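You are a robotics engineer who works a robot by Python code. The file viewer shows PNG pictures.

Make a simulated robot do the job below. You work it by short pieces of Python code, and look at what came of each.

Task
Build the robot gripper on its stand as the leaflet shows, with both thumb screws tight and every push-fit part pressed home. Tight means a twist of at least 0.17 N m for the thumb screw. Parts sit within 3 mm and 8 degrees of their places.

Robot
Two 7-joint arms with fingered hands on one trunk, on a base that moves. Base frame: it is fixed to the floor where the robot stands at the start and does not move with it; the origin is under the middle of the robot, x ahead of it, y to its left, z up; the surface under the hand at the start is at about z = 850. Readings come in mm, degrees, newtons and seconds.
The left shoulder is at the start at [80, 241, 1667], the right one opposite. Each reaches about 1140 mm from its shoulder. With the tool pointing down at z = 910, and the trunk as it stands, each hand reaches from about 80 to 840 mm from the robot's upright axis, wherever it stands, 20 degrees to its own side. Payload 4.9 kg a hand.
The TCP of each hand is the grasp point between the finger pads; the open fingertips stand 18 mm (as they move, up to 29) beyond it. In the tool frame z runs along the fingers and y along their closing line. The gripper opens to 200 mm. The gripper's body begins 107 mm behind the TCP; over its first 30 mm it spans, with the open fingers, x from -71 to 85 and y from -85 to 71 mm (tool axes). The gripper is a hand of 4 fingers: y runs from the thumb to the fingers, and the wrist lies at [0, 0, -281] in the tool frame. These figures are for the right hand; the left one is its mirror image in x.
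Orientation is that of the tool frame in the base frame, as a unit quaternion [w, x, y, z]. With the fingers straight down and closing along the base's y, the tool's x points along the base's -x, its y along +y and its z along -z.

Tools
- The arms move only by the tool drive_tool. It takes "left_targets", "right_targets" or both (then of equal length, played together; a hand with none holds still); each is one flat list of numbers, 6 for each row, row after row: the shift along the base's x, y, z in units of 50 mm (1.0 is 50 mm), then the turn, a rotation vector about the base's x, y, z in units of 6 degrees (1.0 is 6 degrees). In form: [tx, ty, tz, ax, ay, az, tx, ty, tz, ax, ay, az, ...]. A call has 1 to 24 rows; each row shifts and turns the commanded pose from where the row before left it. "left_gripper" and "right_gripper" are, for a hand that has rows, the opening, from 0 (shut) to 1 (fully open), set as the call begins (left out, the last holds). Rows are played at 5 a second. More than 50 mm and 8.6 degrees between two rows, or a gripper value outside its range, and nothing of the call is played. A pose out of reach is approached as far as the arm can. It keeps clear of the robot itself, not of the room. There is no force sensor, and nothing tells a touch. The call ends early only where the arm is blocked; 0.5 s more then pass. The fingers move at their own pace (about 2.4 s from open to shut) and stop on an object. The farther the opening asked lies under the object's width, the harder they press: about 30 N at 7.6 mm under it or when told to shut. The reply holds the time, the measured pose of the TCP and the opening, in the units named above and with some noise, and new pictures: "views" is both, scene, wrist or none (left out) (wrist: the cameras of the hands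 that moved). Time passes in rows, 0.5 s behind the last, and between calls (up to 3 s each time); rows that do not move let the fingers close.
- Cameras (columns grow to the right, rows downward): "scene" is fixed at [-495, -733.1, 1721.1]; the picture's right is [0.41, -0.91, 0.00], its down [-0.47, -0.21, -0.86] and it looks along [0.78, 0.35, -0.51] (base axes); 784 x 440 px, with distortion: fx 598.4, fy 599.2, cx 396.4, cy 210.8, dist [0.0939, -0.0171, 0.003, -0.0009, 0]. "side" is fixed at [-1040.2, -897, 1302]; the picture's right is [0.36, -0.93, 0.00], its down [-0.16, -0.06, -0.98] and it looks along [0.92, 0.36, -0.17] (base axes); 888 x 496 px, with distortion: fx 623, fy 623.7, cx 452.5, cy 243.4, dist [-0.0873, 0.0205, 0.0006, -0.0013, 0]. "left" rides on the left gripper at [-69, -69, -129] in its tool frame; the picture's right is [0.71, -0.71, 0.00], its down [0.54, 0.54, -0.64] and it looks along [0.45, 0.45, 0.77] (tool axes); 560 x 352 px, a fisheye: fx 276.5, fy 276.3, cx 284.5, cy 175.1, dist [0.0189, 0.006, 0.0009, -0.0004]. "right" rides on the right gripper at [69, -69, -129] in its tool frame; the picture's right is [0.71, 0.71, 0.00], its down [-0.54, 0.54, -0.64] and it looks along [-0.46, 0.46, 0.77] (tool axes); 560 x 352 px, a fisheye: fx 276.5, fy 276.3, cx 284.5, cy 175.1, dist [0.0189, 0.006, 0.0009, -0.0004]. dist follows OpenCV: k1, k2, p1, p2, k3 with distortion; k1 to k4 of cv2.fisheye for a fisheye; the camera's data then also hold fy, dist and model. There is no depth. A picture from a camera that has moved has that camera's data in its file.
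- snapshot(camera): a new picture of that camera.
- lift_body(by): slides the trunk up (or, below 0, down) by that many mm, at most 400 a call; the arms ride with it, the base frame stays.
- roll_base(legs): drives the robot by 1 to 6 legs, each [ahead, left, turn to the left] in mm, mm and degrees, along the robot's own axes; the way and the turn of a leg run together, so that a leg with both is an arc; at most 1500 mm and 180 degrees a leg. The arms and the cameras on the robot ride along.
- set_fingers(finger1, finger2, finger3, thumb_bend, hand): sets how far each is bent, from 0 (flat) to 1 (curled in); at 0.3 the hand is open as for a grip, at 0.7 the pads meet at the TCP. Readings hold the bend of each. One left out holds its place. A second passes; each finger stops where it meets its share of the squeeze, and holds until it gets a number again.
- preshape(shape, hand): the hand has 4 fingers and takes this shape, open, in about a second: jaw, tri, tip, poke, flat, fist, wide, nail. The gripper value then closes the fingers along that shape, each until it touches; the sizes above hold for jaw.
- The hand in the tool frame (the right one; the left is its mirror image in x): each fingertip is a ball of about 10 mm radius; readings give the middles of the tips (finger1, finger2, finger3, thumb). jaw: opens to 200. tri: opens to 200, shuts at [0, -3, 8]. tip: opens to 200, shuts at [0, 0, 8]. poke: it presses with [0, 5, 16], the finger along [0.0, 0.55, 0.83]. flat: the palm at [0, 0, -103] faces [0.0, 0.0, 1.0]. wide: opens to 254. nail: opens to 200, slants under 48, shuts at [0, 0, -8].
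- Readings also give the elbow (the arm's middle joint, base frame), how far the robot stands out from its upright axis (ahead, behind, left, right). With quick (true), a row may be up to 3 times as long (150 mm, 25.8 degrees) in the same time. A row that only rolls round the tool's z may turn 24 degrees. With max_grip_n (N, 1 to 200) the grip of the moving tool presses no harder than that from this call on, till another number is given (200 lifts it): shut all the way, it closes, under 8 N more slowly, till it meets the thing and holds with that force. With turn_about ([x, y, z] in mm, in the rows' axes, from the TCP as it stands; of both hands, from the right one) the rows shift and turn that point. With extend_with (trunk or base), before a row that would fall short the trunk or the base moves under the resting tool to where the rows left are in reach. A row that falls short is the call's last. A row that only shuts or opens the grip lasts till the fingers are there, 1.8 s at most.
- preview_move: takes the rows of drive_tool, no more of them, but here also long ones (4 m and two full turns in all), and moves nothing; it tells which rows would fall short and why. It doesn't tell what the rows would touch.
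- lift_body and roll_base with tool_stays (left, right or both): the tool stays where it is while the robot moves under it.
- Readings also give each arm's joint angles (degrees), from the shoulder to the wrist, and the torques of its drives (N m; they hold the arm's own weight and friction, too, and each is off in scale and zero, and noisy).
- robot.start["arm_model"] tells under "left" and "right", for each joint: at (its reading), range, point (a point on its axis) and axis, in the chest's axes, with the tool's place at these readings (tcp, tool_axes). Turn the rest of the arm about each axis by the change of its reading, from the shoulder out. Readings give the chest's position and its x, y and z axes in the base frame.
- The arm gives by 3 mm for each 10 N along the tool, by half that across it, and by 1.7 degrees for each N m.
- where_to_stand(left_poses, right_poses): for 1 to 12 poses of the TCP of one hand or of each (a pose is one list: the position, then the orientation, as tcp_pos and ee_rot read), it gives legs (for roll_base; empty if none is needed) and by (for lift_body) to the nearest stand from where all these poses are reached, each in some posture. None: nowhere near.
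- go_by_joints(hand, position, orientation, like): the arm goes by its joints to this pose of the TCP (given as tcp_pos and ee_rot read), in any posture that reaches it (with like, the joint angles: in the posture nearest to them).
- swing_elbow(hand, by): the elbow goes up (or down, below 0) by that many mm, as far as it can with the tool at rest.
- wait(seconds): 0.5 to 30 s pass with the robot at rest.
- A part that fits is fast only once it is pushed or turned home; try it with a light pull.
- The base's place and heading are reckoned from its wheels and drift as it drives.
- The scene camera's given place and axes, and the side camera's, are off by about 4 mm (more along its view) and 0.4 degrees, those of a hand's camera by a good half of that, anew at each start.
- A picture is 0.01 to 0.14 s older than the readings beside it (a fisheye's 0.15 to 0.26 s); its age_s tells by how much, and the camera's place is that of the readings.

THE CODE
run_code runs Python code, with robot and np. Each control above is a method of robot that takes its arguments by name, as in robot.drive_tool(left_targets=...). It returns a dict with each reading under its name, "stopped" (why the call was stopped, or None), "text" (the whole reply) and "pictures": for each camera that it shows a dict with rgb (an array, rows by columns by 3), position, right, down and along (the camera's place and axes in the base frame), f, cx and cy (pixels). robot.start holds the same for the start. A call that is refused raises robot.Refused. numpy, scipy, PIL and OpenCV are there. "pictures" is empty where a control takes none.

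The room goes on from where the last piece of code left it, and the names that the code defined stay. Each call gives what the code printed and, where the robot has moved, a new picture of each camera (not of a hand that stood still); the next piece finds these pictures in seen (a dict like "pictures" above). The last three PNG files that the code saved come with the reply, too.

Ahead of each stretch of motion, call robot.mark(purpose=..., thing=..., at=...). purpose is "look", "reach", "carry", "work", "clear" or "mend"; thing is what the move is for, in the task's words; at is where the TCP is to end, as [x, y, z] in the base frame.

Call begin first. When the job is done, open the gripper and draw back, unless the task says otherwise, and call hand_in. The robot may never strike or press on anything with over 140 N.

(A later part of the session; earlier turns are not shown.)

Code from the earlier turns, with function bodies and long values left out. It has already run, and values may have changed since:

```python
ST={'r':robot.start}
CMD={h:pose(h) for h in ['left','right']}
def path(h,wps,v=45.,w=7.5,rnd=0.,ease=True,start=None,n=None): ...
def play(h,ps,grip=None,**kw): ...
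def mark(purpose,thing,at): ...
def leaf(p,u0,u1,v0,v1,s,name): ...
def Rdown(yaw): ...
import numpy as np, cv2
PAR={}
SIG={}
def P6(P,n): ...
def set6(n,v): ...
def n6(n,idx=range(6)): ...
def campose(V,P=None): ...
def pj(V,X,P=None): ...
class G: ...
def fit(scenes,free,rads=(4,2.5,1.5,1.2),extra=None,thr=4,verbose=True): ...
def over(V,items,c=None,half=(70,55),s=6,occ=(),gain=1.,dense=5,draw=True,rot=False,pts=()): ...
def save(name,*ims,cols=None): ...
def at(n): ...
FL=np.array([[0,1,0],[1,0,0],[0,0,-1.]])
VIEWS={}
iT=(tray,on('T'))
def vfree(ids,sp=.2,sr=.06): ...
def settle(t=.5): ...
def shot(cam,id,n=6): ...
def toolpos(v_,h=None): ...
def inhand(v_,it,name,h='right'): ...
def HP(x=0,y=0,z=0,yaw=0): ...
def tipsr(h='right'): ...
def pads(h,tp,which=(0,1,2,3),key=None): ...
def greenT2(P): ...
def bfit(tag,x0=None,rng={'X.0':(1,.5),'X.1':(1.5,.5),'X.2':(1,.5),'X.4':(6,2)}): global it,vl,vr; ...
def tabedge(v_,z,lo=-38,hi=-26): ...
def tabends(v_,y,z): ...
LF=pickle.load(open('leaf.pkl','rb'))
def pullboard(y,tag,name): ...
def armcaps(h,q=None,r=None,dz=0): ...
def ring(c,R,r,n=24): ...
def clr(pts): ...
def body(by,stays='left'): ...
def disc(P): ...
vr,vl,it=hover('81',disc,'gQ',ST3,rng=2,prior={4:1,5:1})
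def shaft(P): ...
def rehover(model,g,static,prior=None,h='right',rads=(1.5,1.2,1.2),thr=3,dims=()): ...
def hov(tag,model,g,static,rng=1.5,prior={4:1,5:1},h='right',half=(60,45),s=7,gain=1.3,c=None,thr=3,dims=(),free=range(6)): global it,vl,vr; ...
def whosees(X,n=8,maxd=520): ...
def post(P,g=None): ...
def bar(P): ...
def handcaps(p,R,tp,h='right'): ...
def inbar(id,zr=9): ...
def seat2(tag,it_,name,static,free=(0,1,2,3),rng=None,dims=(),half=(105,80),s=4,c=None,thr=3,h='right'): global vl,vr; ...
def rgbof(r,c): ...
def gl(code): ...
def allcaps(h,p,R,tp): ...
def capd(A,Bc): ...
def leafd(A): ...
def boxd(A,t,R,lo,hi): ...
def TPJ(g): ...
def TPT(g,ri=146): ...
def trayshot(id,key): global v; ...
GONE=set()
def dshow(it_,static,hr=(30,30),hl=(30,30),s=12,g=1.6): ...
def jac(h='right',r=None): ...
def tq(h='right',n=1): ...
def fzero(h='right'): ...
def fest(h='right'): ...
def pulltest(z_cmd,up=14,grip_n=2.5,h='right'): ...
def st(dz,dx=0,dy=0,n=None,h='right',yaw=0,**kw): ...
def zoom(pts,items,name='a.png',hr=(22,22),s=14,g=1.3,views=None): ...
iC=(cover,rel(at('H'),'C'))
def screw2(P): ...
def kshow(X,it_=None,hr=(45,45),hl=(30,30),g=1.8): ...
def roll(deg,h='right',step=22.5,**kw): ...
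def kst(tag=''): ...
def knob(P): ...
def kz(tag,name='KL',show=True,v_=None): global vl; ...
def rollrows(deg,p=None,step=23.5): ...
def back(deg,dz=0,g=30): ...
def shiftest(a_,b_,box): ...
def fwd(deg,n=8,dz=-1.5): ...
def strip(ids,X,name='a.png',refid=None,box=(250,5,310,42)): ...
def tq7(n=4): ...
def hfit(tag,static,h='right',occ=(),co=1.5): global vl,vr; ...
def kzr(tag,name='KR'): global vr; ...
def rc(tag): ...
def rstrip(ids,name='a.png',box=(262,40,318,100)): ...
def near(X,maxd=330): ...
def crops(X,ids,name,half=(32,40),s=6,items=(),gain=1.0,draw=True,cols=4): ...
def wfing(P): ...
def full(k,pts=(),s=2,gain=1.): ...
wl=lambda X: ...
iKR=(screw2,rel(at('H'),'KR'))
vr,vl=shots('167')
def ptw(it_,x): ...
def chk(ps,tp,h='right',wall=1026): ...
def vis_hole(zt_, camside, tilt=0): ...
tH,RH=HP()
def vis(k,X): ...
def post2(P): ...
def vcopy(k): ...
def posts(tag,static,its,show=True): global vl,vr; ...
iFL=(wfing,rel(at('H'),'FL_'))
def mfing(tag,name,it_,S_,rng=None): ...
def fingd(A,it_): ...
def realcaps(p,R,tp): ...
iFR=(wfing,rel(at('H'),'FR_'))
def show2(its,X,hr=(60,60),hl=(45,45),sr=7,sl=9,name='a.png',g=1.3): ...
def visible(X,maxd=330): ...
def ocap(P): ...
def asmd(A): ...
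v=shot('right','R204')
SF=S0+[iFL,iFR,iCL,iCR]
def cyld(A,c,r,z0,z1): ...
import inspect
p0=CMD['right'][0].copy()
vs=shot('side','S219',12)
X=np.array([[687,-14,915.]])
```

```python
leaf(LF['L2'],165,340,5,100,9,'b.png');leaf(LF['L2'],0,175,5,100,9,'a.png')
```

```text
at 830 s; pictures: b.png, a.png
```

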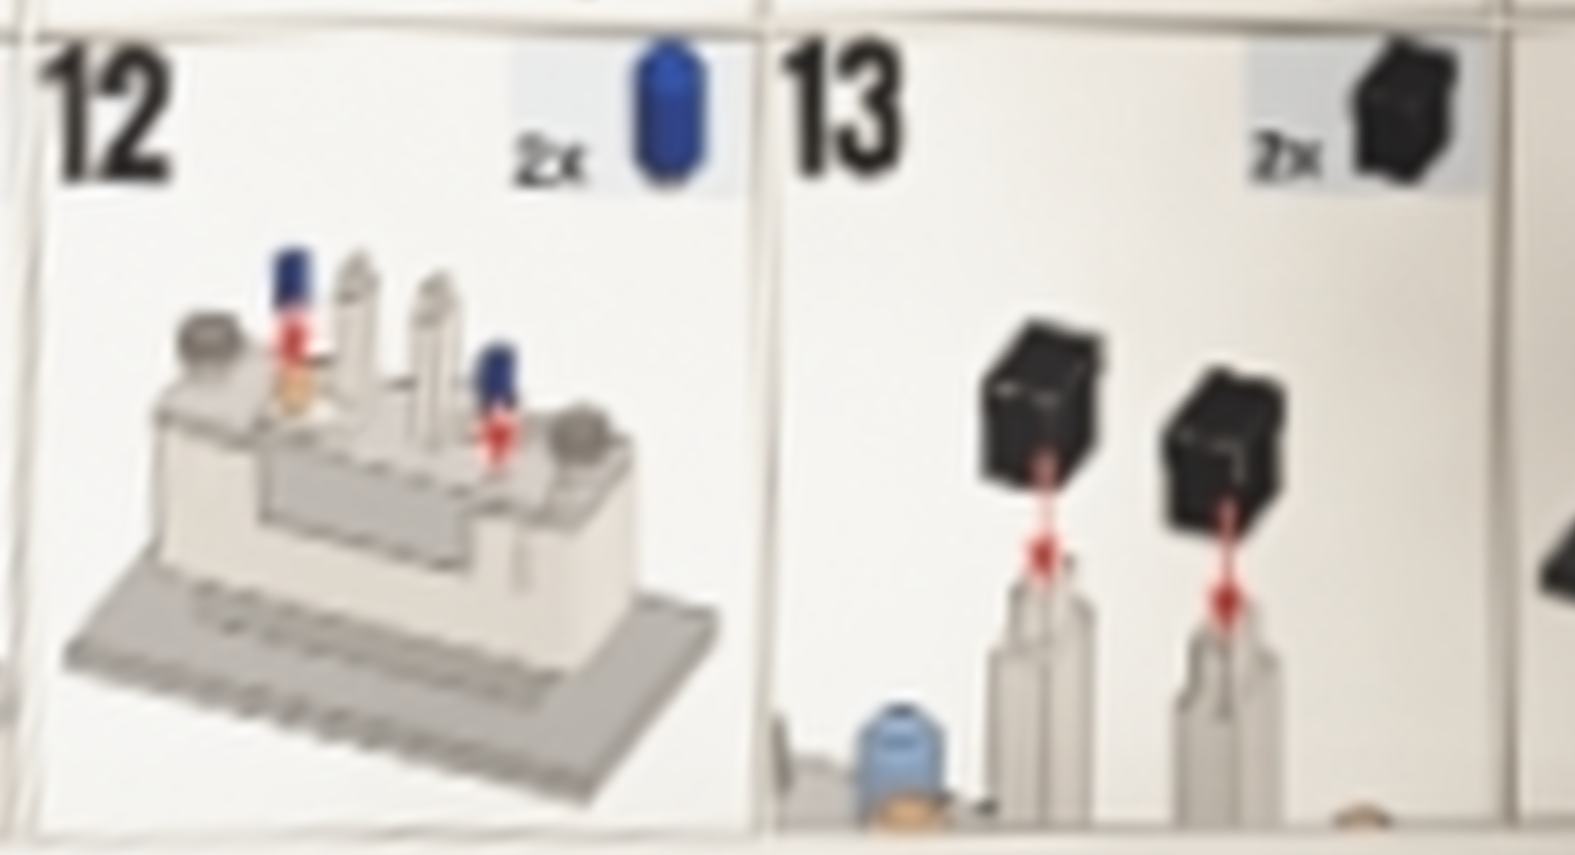

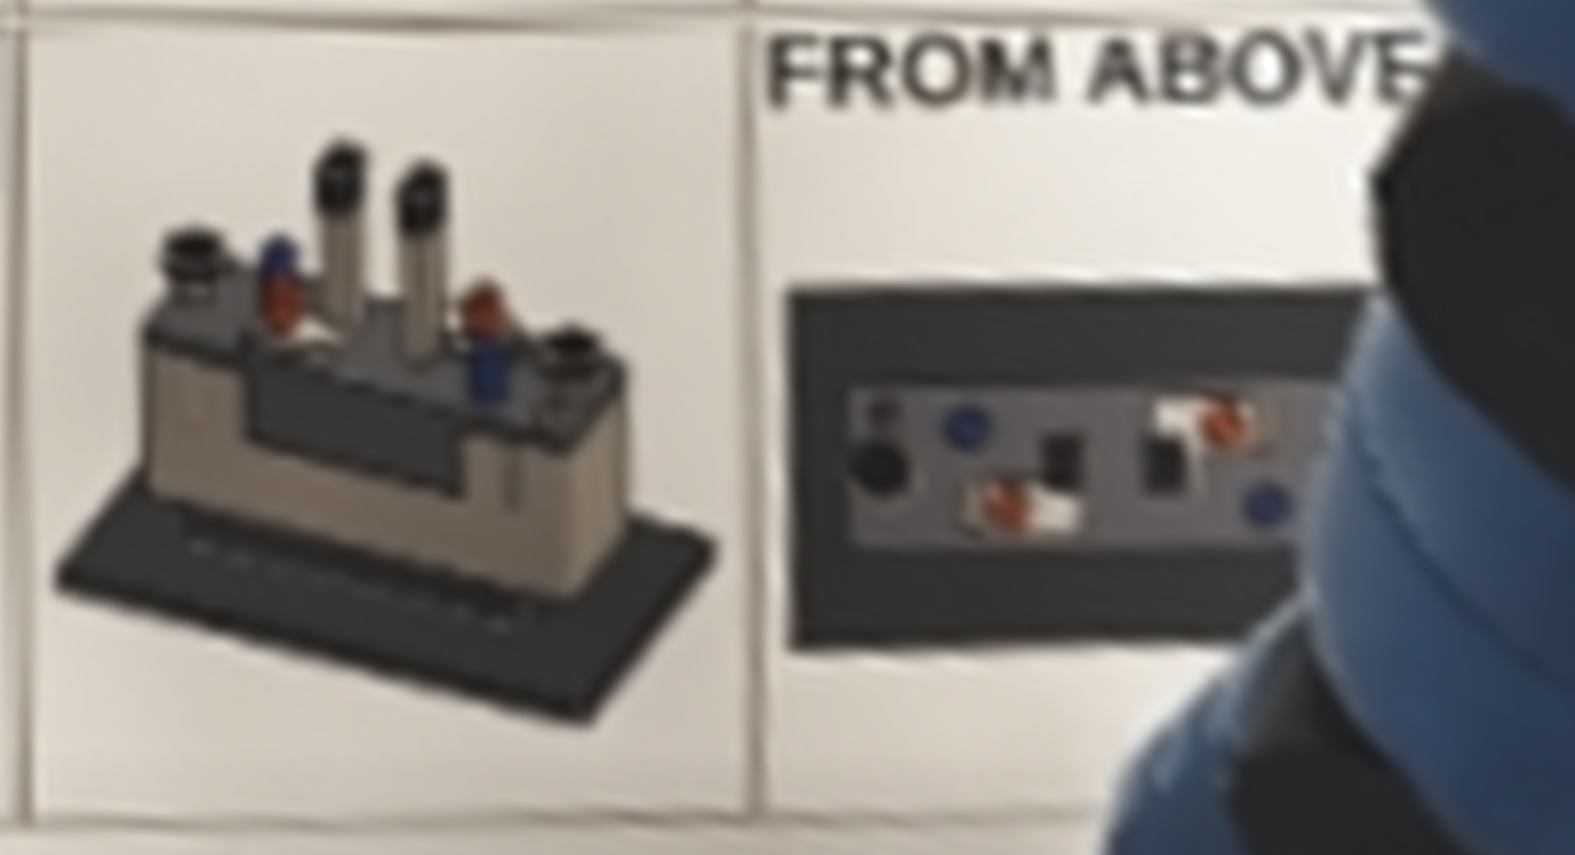

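```python
set6('X',[687.19,-13.64,876.19,0,0,0])
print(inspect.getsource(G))
crops([687.2,-13.6,886],['R213','R214','R216','R217'],'a.png',half=(22,26),s=10,items=[],gain=1.5)
crops([688.1,-63.4,886],['R213','R214','R217','R218'],'b.png',half=(22,26),s=10,items=[],gain=1.5)
```

```text
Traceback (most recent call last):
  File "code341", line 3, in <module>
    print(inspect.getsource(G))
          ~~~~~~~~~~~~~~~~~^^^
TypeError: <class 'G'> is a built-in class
at 830 s; pictures: none, as the robot has not moved
```

```python
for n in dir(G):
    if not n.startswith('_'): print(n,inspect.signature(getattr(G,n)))
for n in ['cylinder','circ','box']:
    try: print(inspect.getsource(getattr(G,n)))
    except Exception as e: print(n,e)
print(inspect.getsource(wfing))
crops([687.2,-13.6,886],['R213','R214','R216','R217'],'a.png',half=(22,26),s=10,items=[],gain=1.5)
crops([688.1,-63.4,886],['R213','R214','R217','R218'],'b.png',half=(22,26),s=10,items=[],gain=1.5)
```

```text
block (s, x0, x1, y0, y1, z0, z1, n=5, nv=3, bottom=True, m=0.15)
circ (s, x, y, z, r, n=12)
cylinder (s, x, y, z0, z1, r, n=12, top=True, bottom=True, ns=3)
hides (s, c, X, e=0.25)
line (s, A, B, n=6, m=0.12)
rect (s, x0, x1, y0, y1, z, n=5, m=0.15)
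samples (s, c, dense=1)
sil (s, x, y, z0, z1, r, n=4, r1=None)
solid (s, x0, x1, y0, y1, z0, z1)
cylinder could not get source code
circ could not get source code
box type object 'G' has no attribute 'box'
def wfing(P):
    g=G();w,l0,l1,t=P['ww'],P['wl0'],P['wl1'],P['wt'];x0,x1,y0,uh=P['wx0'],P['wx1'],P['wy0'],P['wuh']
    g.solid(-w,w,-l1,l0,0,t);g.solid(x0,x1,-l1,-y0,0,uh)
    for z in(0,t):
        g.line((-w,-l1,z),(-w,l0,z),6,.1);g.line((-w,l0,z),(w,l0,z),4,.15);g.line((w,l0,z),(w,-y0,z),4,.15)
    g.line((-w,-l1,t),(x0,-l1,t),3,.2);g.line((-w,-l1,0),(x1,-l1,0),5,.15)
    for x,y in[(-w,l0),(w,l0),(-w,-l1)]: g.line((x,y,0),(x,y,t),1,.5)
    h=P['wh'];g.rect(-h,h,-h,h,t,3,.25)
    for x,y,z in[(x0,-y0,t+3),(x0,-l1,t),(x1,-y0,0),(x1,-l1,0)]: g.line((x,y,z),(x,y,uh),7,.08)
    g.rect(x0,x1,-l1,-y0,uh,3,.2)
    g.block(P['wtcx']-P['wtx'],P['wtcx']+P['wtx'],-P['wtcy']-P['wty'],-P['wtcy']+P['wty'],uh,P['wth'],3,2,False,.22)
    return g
at 830 s; pictures: a.png, b.png
```

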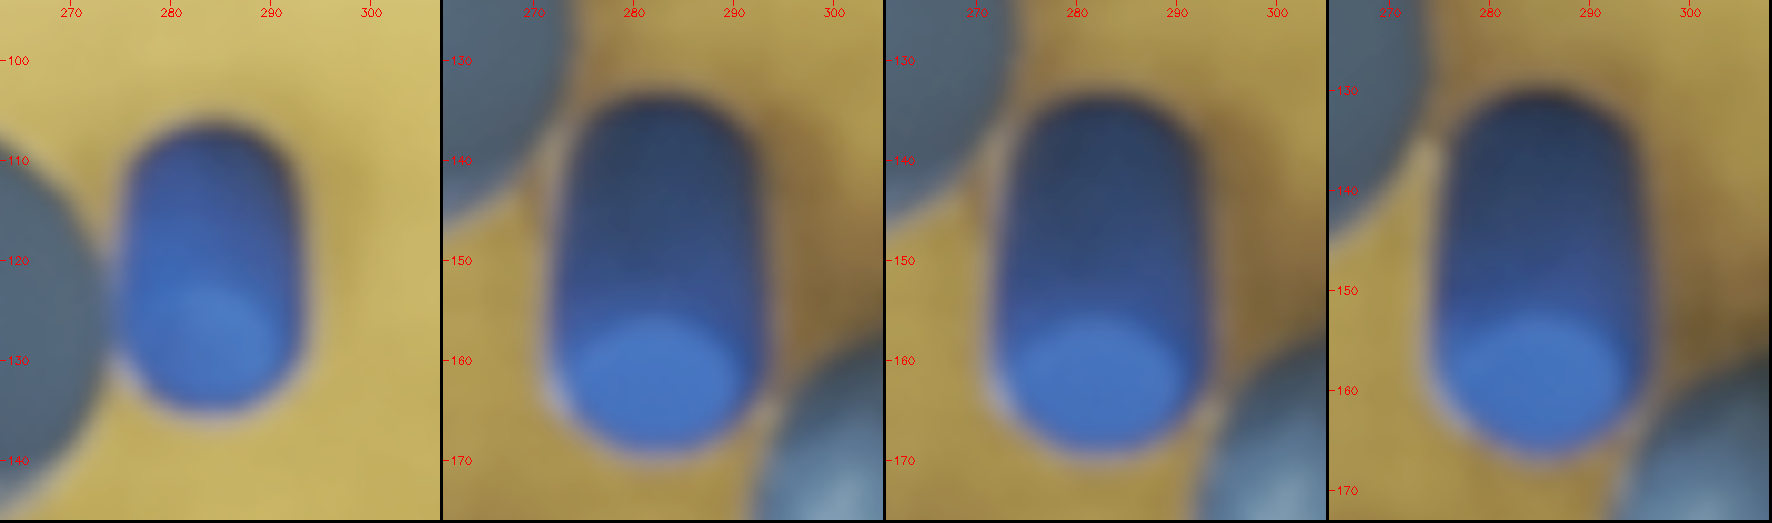

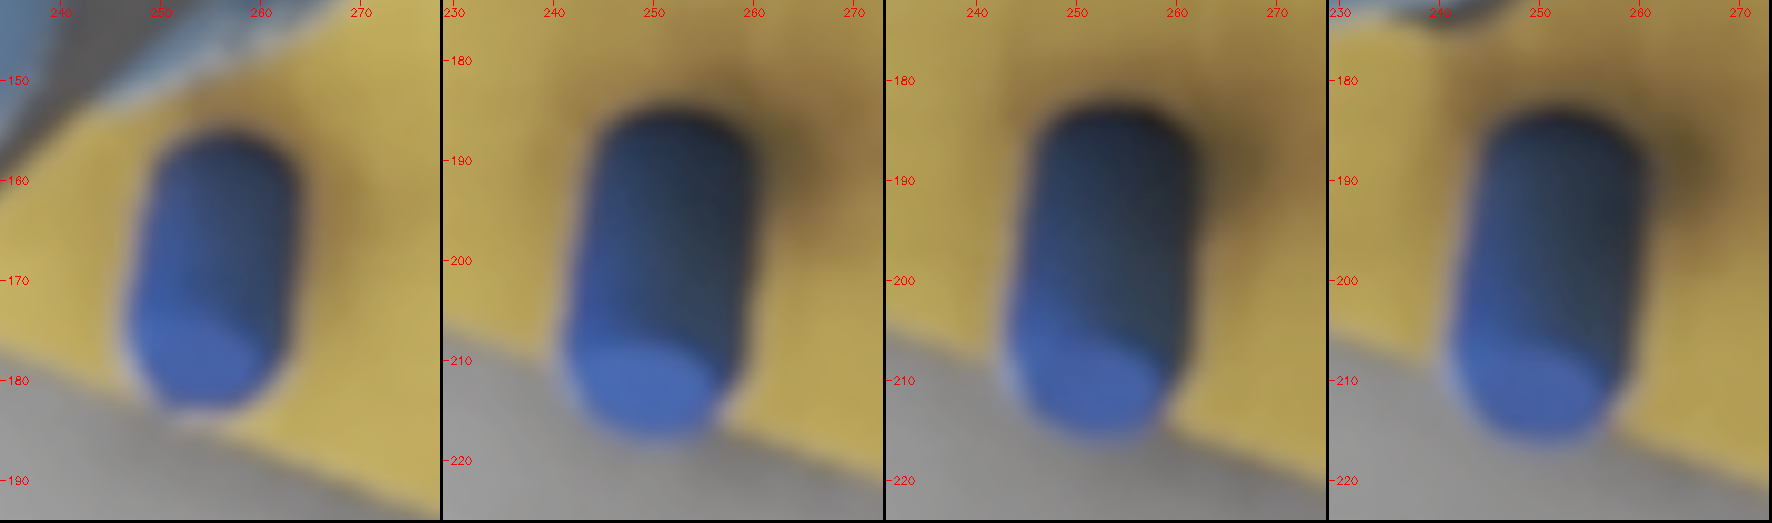

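```python
def blue(P):   # origin: underside of the body
    g=G();g.cylinder(0,0,0,P['uh'],P['ur'],12,False,True,4);g.circ(0,0,P['uh']+P['uc'],P['ur2'],12);return g
PAR.update(uh=19.5,uc=2.8,ur2=5.0)
iX=(blue,at('X'));set6('U2p',[688.1,-63.4,876.19,0,0,0]);iU2=(blue,at('U2p'))
sc=[(VIEWS[k],[iT,iX,iU2]) for k in ['R213','R214','R216','R217']]
fit(sc,vfree(['R213','R214','R216','R217'],2,.3)+n6('X',[0,1])+n6('U2p',[0,1])+['uc','ur2','ur'],rads=(2,1.5,1.2),thr=3,verbose=False)
print({k:round(PAR[k],2) for k in ['uh','ur','uc','ur2']},P6(PAR,'X'),P6(PAR,'U2p'))
crops([687.2,-13.6,886],['R213','R214','R216','R217'],'a.png',half=(22,26),s=10,items=[iX],gain=1.5)
v=VIEWS['R219'];p,R=toolpos(v)
set6('X',[*(p+R@[0.5,1.5,22.2]),0,0,0])
SIG['X.4']=(0,3);SIG['X.5']=(0,3);SIG['X.2']=(PAR['X.2'],.4)
fit([(v,[iX])],n6('X',[0,1,2,4,5]),rads=(3,2,1.5,1.2),thr=3,verbose=False)
for n in n6('X'): SIG.pop(n,None)
inhand(v,iX,'gU')
save('b.png',over(v,[iX],c=(285,150),half=(30,30),s=12,gain=1.4),over(v,[iX],c=(285,150),half=(30,30),s=12,draw=False,gain=1.4),cols=2)
```

```text
{'uh': 19.5, 'ur': 6.68, 'uc': 3.07, 'ur2': 4.97} [687.12 -14.15 876.19   0.     0.     0.  ] [687.96 -63.7  876.19   0.     0.     0.  ]
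gU [  2.37  -1.3  -22.22  16.47   0.26   0.5 ]
at 830 s; pictures: a.png, b.png
```

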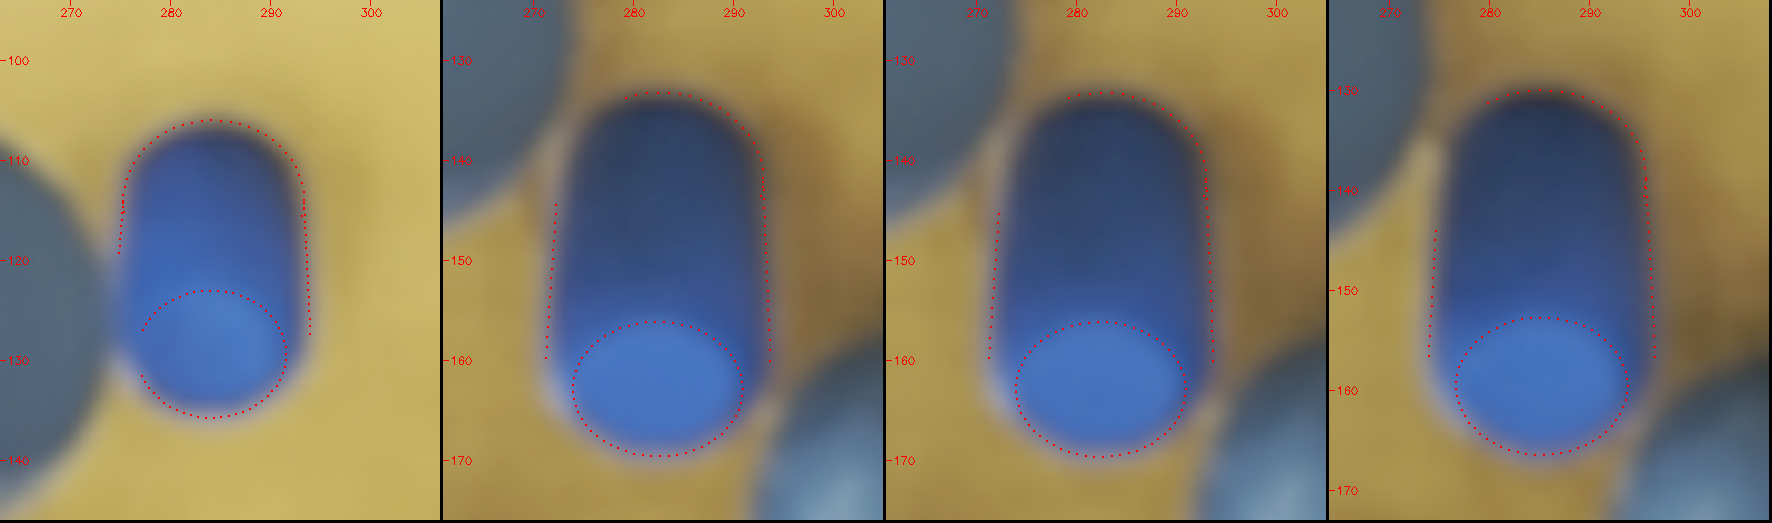

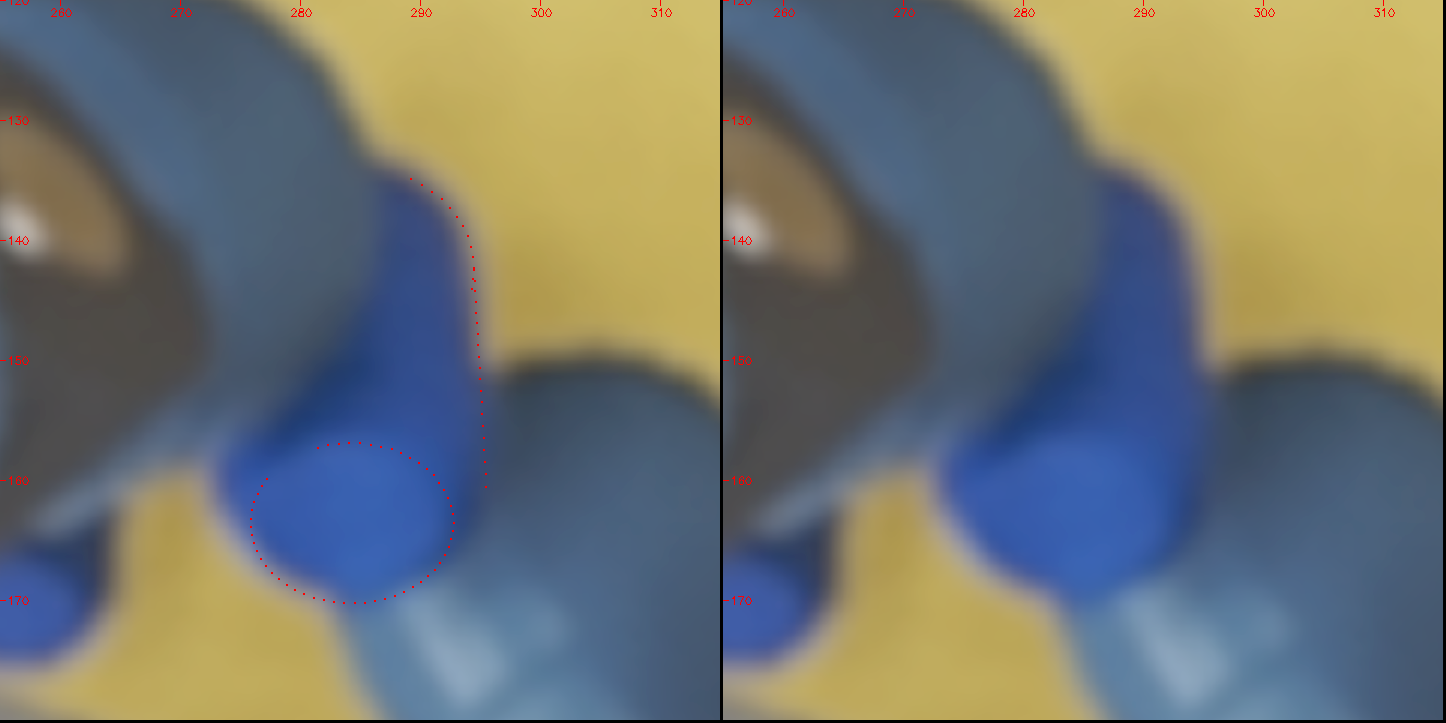

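```python
tp=ST['r']['right_fingertips']
def obs(A):
    d=dict(kL=cyld(A,(0,79),11.5,85,97.5),kR=cyld(A,(0,-79),11.5,85,97.5),cL=cyld(A,(-13.4,36.7),7,77,101),cR=cyld(A,(13.2,-37.2),7,77,101),fL=fingd(A,iFL),fR=fingd(A,iFR),cov=boxd(A,tH,RH,[-28,-90,-25],[28,90,73.4]))
    return d
for hole in[(13.54,49.9),(-13.54,-49.9)]:
  for yw in(-25,-20,-17,-15,-13,-10,-5,0):
    m={}
    for dz in(0,5,10,20,40,60):
        R_=Rdown(yw-1.83);t_=HP(*hole,73.4+dz)[0]-R_@FL@P6(PAR,'gU')[:3]
        d=obs(allcaps('right',t_,R_,tp))
        for k in d:m[k]=min(m.get(k,1e9),d[k])
    print(hole,yw,{k:round(x,1) for k,x in m.items()})
```

```text
(13.54, 49.9) -25 {'kL': np.float64(-3.8), 'kR': np.float64(20.6), 'cL': np.float64(5.1), 'cR': np.float64(32.5), 'fL': np.float64(17.0), 'fR': np.float64(9.2), 'cov': np.float64(5.1)}
(13.54, 49.9) -20 {'kL': np.float64(-2.1), 'kR': np.float64(10.3), 'cL': np.float64(3.3), 'cR': np.float64(25.6), 'fL': np.float64(18.2), 'fR': np.float64(5.9), 'cov': np.float64(5.1)}
(13.54, 49.9) -17 {'kL': np.float64(-1.1), 'kR': np.float64(4.2), 'cL': np.float64(2.2), 'cR': np.float64(21.6), 'fL': np.float64(18.9), 'fR': np.float64(4.8), 'cov': np.float64(5.1)}
(13.54, 49.9) -15 {'kL': np.float64(-0.4), 'kR': np.float64(0.2), 'cL': np.float64(1.5), 'cR': np.float64(19.2), 'fL': np.float64(19.3), 'fR': np.float64(4.7), 'cov': np.float64(5.1)}
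(13.54, 49.9) -13 {'kL': np.float64(0.3), 'kR': np.float64(-3.6), 'cL': np.float64(0.7), 'cR': np.float64(16.9), 'fL': np.float64(19.6), 'fR': np.float64(4.9), 'cov': np.float64(5.1)}
(13.54, 49.9) -10 {'kL': np.float64(1.3), 'kR': np.float64(-8.9), 'cL': np.float64(-0.4), 'cR': np.float64(13.7), 'fL': np.float64(18.8), 'fR': np.float64(5.9), 'cov': np.float64(5.1)}
(13.54, 49.9) -5 {'kL': np.float64(2.8), 'kR': np.float64(-12.4), 'cL': np.float64(-2.4), 'cR': np.float64(9.7), 'fL': np.float64(17.4), 'fR': np.float64(7.2), 'cov': np.float64(5.1)}
(13.54, 49.9) 0 {'kL': np.float64(4.2), 'kR': np.float64(-9.0), 'cL': np.float64(-4.3), 'cR': np.float64(7.9), 'fL': np.float64(16.1), 'fR': np.float64(8.6), 'cov': np.float64(5.1)}
(-13.54, -49.9) -25 {'kL': np.float64(15.8), 'kR': np.float64(-1.1), 'cL': np.float64(33.8), 'cR': np.float64(2.0), 'fL': np.float64(12.2), 'fR': np.float64(13.5), 'cov': np.float64(5.1)}
(-13.54, -49.9) -20 {'kL': np.float64(4.9), 'kR': np.float64(0.6), 'cL': np.float64(27.5), 'cR': np.float64(0.3), 'fL': np.float64(10.1), 'fR': np.float64(14.8), 'cov': np.float64(5.1)}
(-13.54, -49.9) -17 {'kL': np.float64(-1.7), 'kR': np.float64(1.6), 'cL': np.float64(24.1), 'cR': np.float64(-0.8), 'fL': np.float64(9.7), 'fR': np.float64(15.5), 'cov': np.float64(5.1)}
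(-13.54, -49.9) -15 {'kL': np.float64(-6.1), 'kR': np.float64(2.2), 'cL': np.float64(22.0), 'cR': np.float64(-1.5), 'fL': np.float64(10.0), 'fR': np.float64(16.0), 'cov': np.float64(5.1)}
(-13.54, -49.9) -13 {'kL': np.float64(-10.4), 'kR': np.float64(2.9), 'cL': np.float64(20.1), 'cR': np.float64(-2.2), 'fL': np.float64(10.5), 'fR': np.float64(16.0), 'cov': np.float64(5.1)}
(-13.54, -49.9) -10 {'kL': np.float64(-12.4), 'kR': np.float64(3.8), 'cL': np.float64(17.7), 'cR': np.float64(-3.2), 'fL': np.float64(11.2), 'fR': np.float64(15.3), 'cov': np.float64(5.1)}
(-13.54, -49.9) -5 {'kL': np.float64(-12.4), 'kR': np.float64(5.3), 'cL': np.float64(15.0), 'cR': np.float64(-4.9), 'fL': np.float64(12.0), 'fR': np.float64(14.0), 'cov': np.float64(5.1)}
(-13.54, -49.9) 0 {'kL': np.float64(-7.6), 'kR': np.float64(6.6), 'cL': np.float64(14.5), 'cR': np.float64(-6.5), 'fL': np.float64(13.7), 'fR': np.float64(12.8), 'cov': np.float64(5.2)}
at 830 s; pictures: none, as the robot has not moved
```

```python
RU=Rdown(-16-1.83)
g_=P6(PAR,'gU');tgt=HP(13.54,49.9,73.4+12)[0]-RU@FL@g_[:3]-np.array([1,3.5,-2])
p0=CMD['right'][0]
wps=[([660,60,1040],None),([585,300,1078],RU),([tgt[0],tgt[1],1075],RU),([tgt[0],tgt[1],tgt[2]+35],RU)]
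ps=path('right',wps,v=42,rnd=.55)
ps+=path('right',[(tgt,RU)],v=12,start=ps[-1],ease=True)
chk(ps,tp);print([round(min(obs(allcaps('right',p_+[1,3.5,-2],R_,tp)).values()),1) for p_,R_ in ps],tgt,len(ps))
```

```text
clear leaflet 67 wall 274 other hand 54
[np.float64(279.6), np.float64(255.9), np.float64(236.6), np.float64(214.2), np.float64(183.4), np.float64(156.2), np.float64(135.4), np.float64(120.0), np.float64(99.5), np.float64(83.3), np.float64(73.7), np.float64(46.8), np.float64(29.5), np.float64(26.9), np.float64(30.7), np.float64(22.9), np.float64(20.1), np.float64(19.9), np.float64(14.4), np.float64(6.8), np.float64(2.2), np.float64(1.0)] [546.29 502.09 993.69] 22
at 830 s; pictures: none, as the robot has not moved
```

```python
tgt=HP(13.54,49.9,73.4+24)[0]-RU@FL@g_[:3]-np.array([1,3.5,-2])
wps=[([660,60,1040],None),([585,300,1078],RU),([tgt[0],tgt[1],1075],RU),([tgt[0],tgt[1],tgt[2]+25],RU)]
ps=path('right',wps,v=42,rnd=.55)
ps+=path('right',[(tgt,RU)],v=12,start=ps[-1],ease=True)
print([round(float(min(obs(allcaps('right',p_+[1,3.5,-2],R_,tp)).values())),1) for p_,R_ in ps])
mark('carry','blue peg',HP(13.54,49.9,73.4+22)[0])
play('right',ps);settle();tipsr()
hov('220',blue,'gU',SF,rng=1.5,prior={4:1.5,5:1.5},half=(50,45),s=8,free=[0,1,2,4,5])
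```

```text
[279.6, 256.0, 236.7, 214.5, 183.8, 156.6, 135.8, 120.2, 100.2, 83.5, 74.0, 47.9, 29.6, 26.8, 31.1, 23.5, 20.4, 19.9, 15.9, 10.1, 8.3]
[[122.6, -0.2, 4.6], [0.1, 14.3, 6.6], [-118.2, 0.2, 6.0], [-0.2, -10.8, 7.1]] [0.19, 0.69, 0.25, 0.69] 9.7
gU [  1.13  -0.39 -20.65  16.48  -0.48   0.97]
rel [11.57 48.86 99.84  0.66 -0.35  0.96] tool-cmd [-0.13  1.32 -1.13] {}
at 835 s; pictures: scene, right, side, a.png
```

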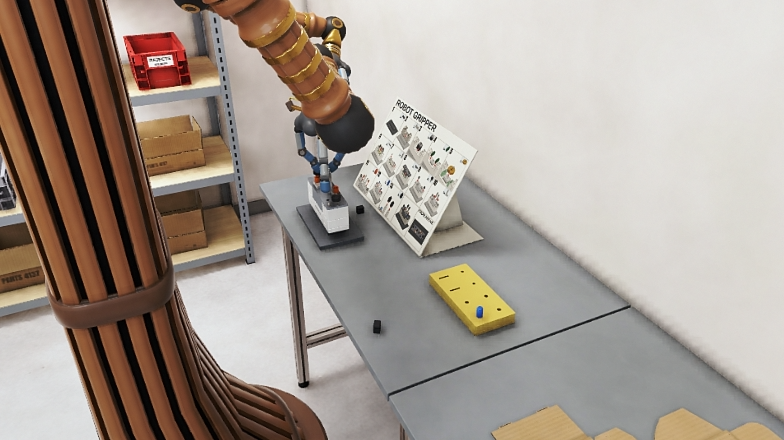

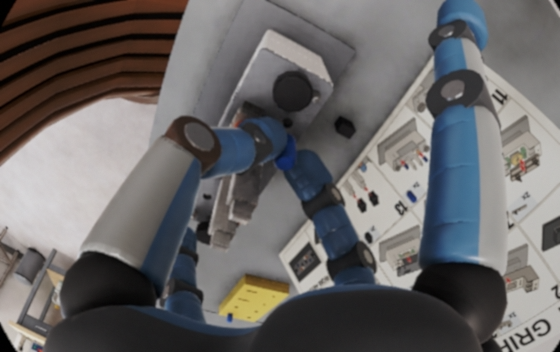

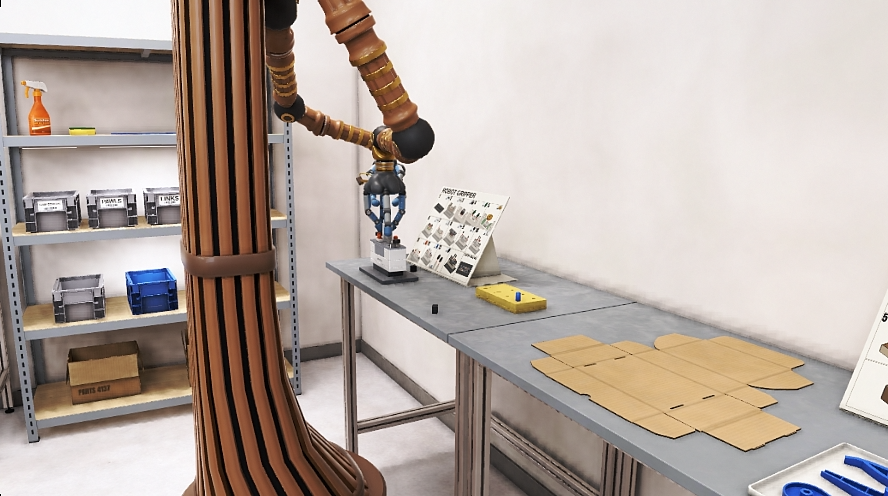

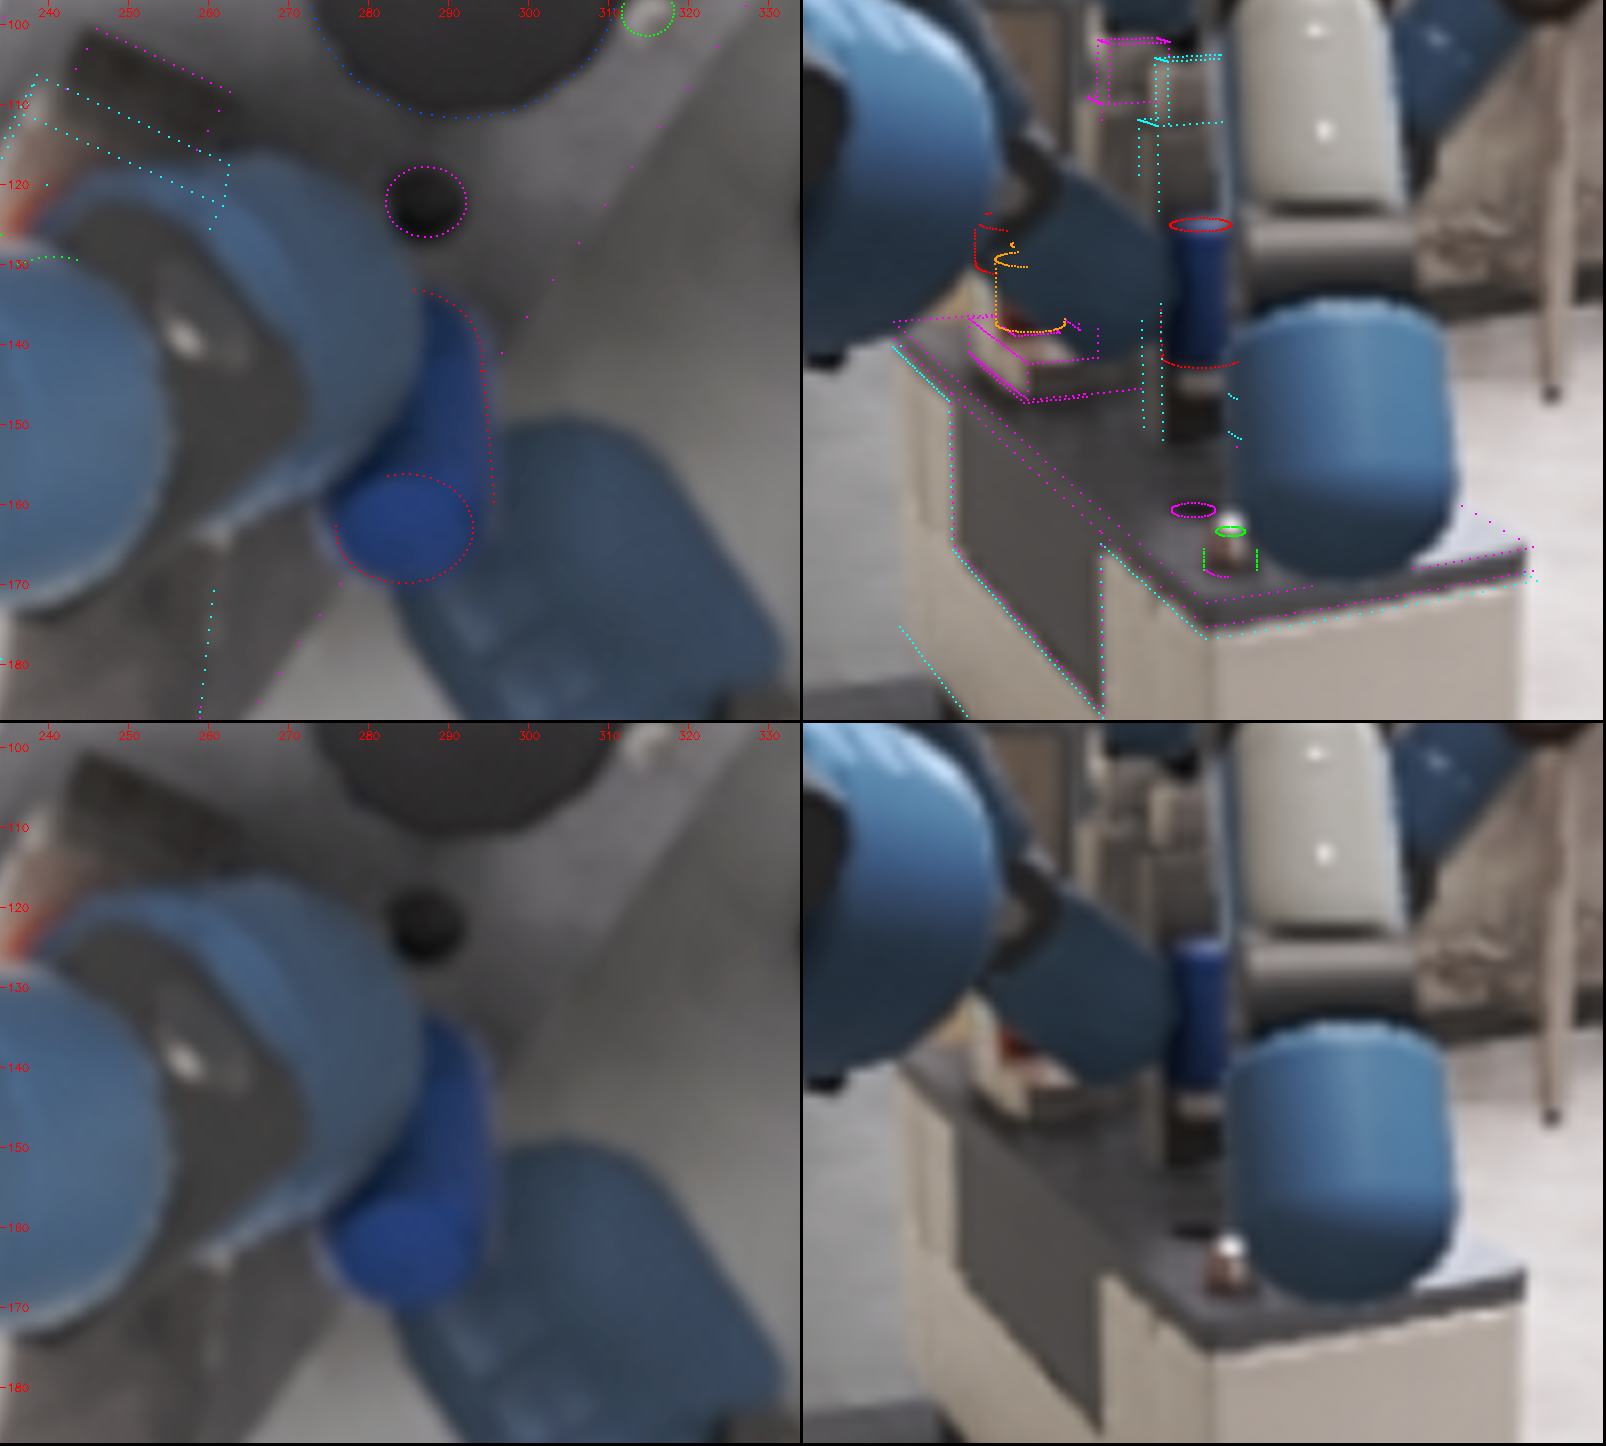

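```python
vl2=shot('left','L220b',24);set6('v_L220b',P6(PAR,'v_L220'))
X=P6(PAR,'X')[:3]
vs=shot('side','S220',12)
save('a.png',over(vl2,[it],c=pj(vl2,X[None])[0],half=(20,28),s=16,rot=True,gain=2.2),over(vl2,[it],c=pj(vl2,X[None])[0],half=(20,28),s=16,rot=True,gain=2.2,draw=False),over(vl2,[it,iKR,iFR,iFL,iC],c=pj(vl2,X[None])[0],half=(20,28),s=16,rot=True,gain=2.2),cols=3)
print(np.linalg.norm(campose(vl2)[0]-X),campose(vl2)[0])
```

```text
371.77447397956854 [ 694.84  829.39 1082.09]
at 835 s; pictures: a.png
```

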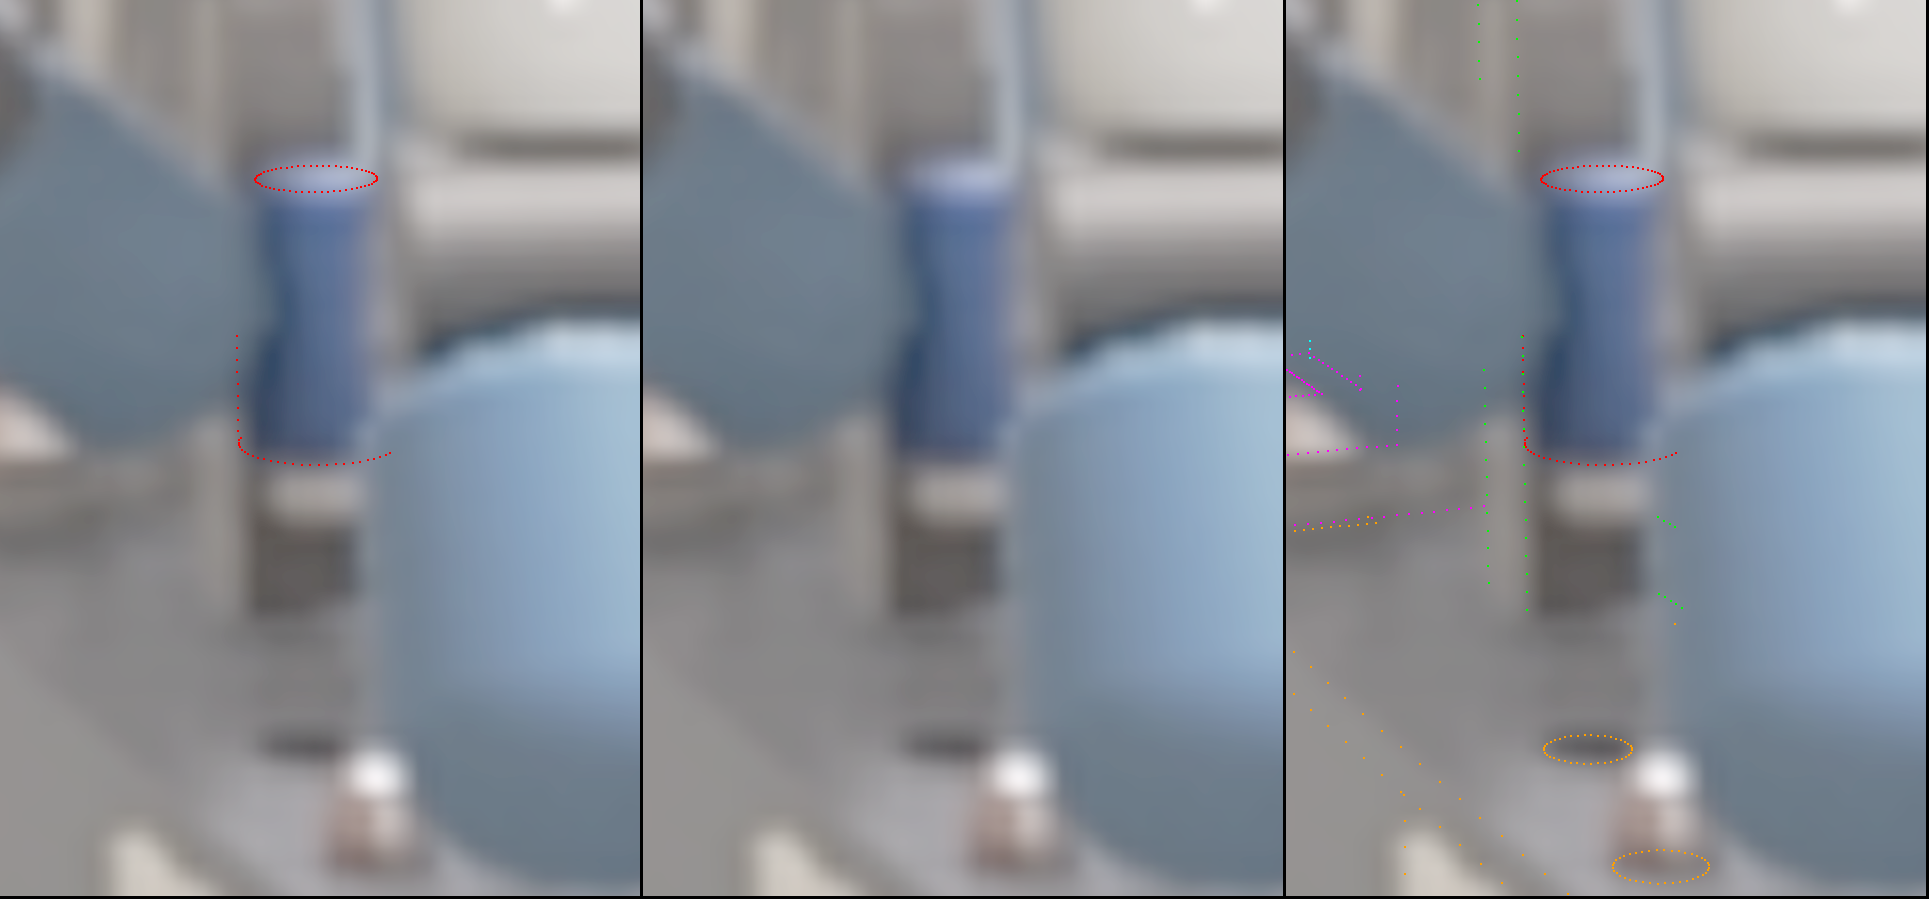

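```python
def blue(P):   # origin: underside of the body
    g=G();g.cylinder(0,0,0,P['uh'],P['ur'],12,False,True,4);g.circ(0,0,P['uh']+P['uc'],P['ur2'],12)
    g.sil(0,0,-P['us'],-1,3.7,2);return g
PAR['us']=5.;PAR['ur']=6.5;iX=(blue,at('X'))
t_,R_=HP(13.54,49.9,73.4+8.5);a_=P6(PAR,'X')[:3];d=t_-a_;print(d)
p0=CMD['right'][0]
ps=path('right',[(p0+[d[0],d[1],-6],None),(p0+d,None)],v=6,ease=False)
off=toolpos(vr)[0]-p0
print([{k:round(float(x),1) for k,x in obs(allcaps('right',p_+off,R_,tp)).items() if x<6} for p_,R_ in ps+[(ps[-1][0]-[0,0,8.5],ps[-1][1])]])
fzero();play('right',ps);settle();print(fest())
hov('221',blue,'gU',SF,rng=1.0,prior={4:1.,5:1.},half=(40,36),s=10,free=[0,1,2,4,5])
```

```text
[  2.     0.98 -17.94]
[{'cL': 5.3}, {'kL': 4.0, 'kR': 4.5, 'cL': 3.6}, {'kL': 1.9, 'kR': 2.1, 'cL': 2.4}, {'kL': 0.9, 'kR': 0.8, 'cL': 1.7}, {'kL': 0.2, 'kR': 0.8, 'cL': 1.0, 'fR': 4.6, 'cov': 3.5}]
[-0.5   0.16 -1.06]
gU [  1.18   0.76 -19.66  16.41  -0.36   0.99]
rel [14.94 51.04 81.3   0.54  0.34  0.97] tool-cmd [ 0.91  1.14 -2.72] {}
at 837 s; pictures: scene, right, side, a.png
```

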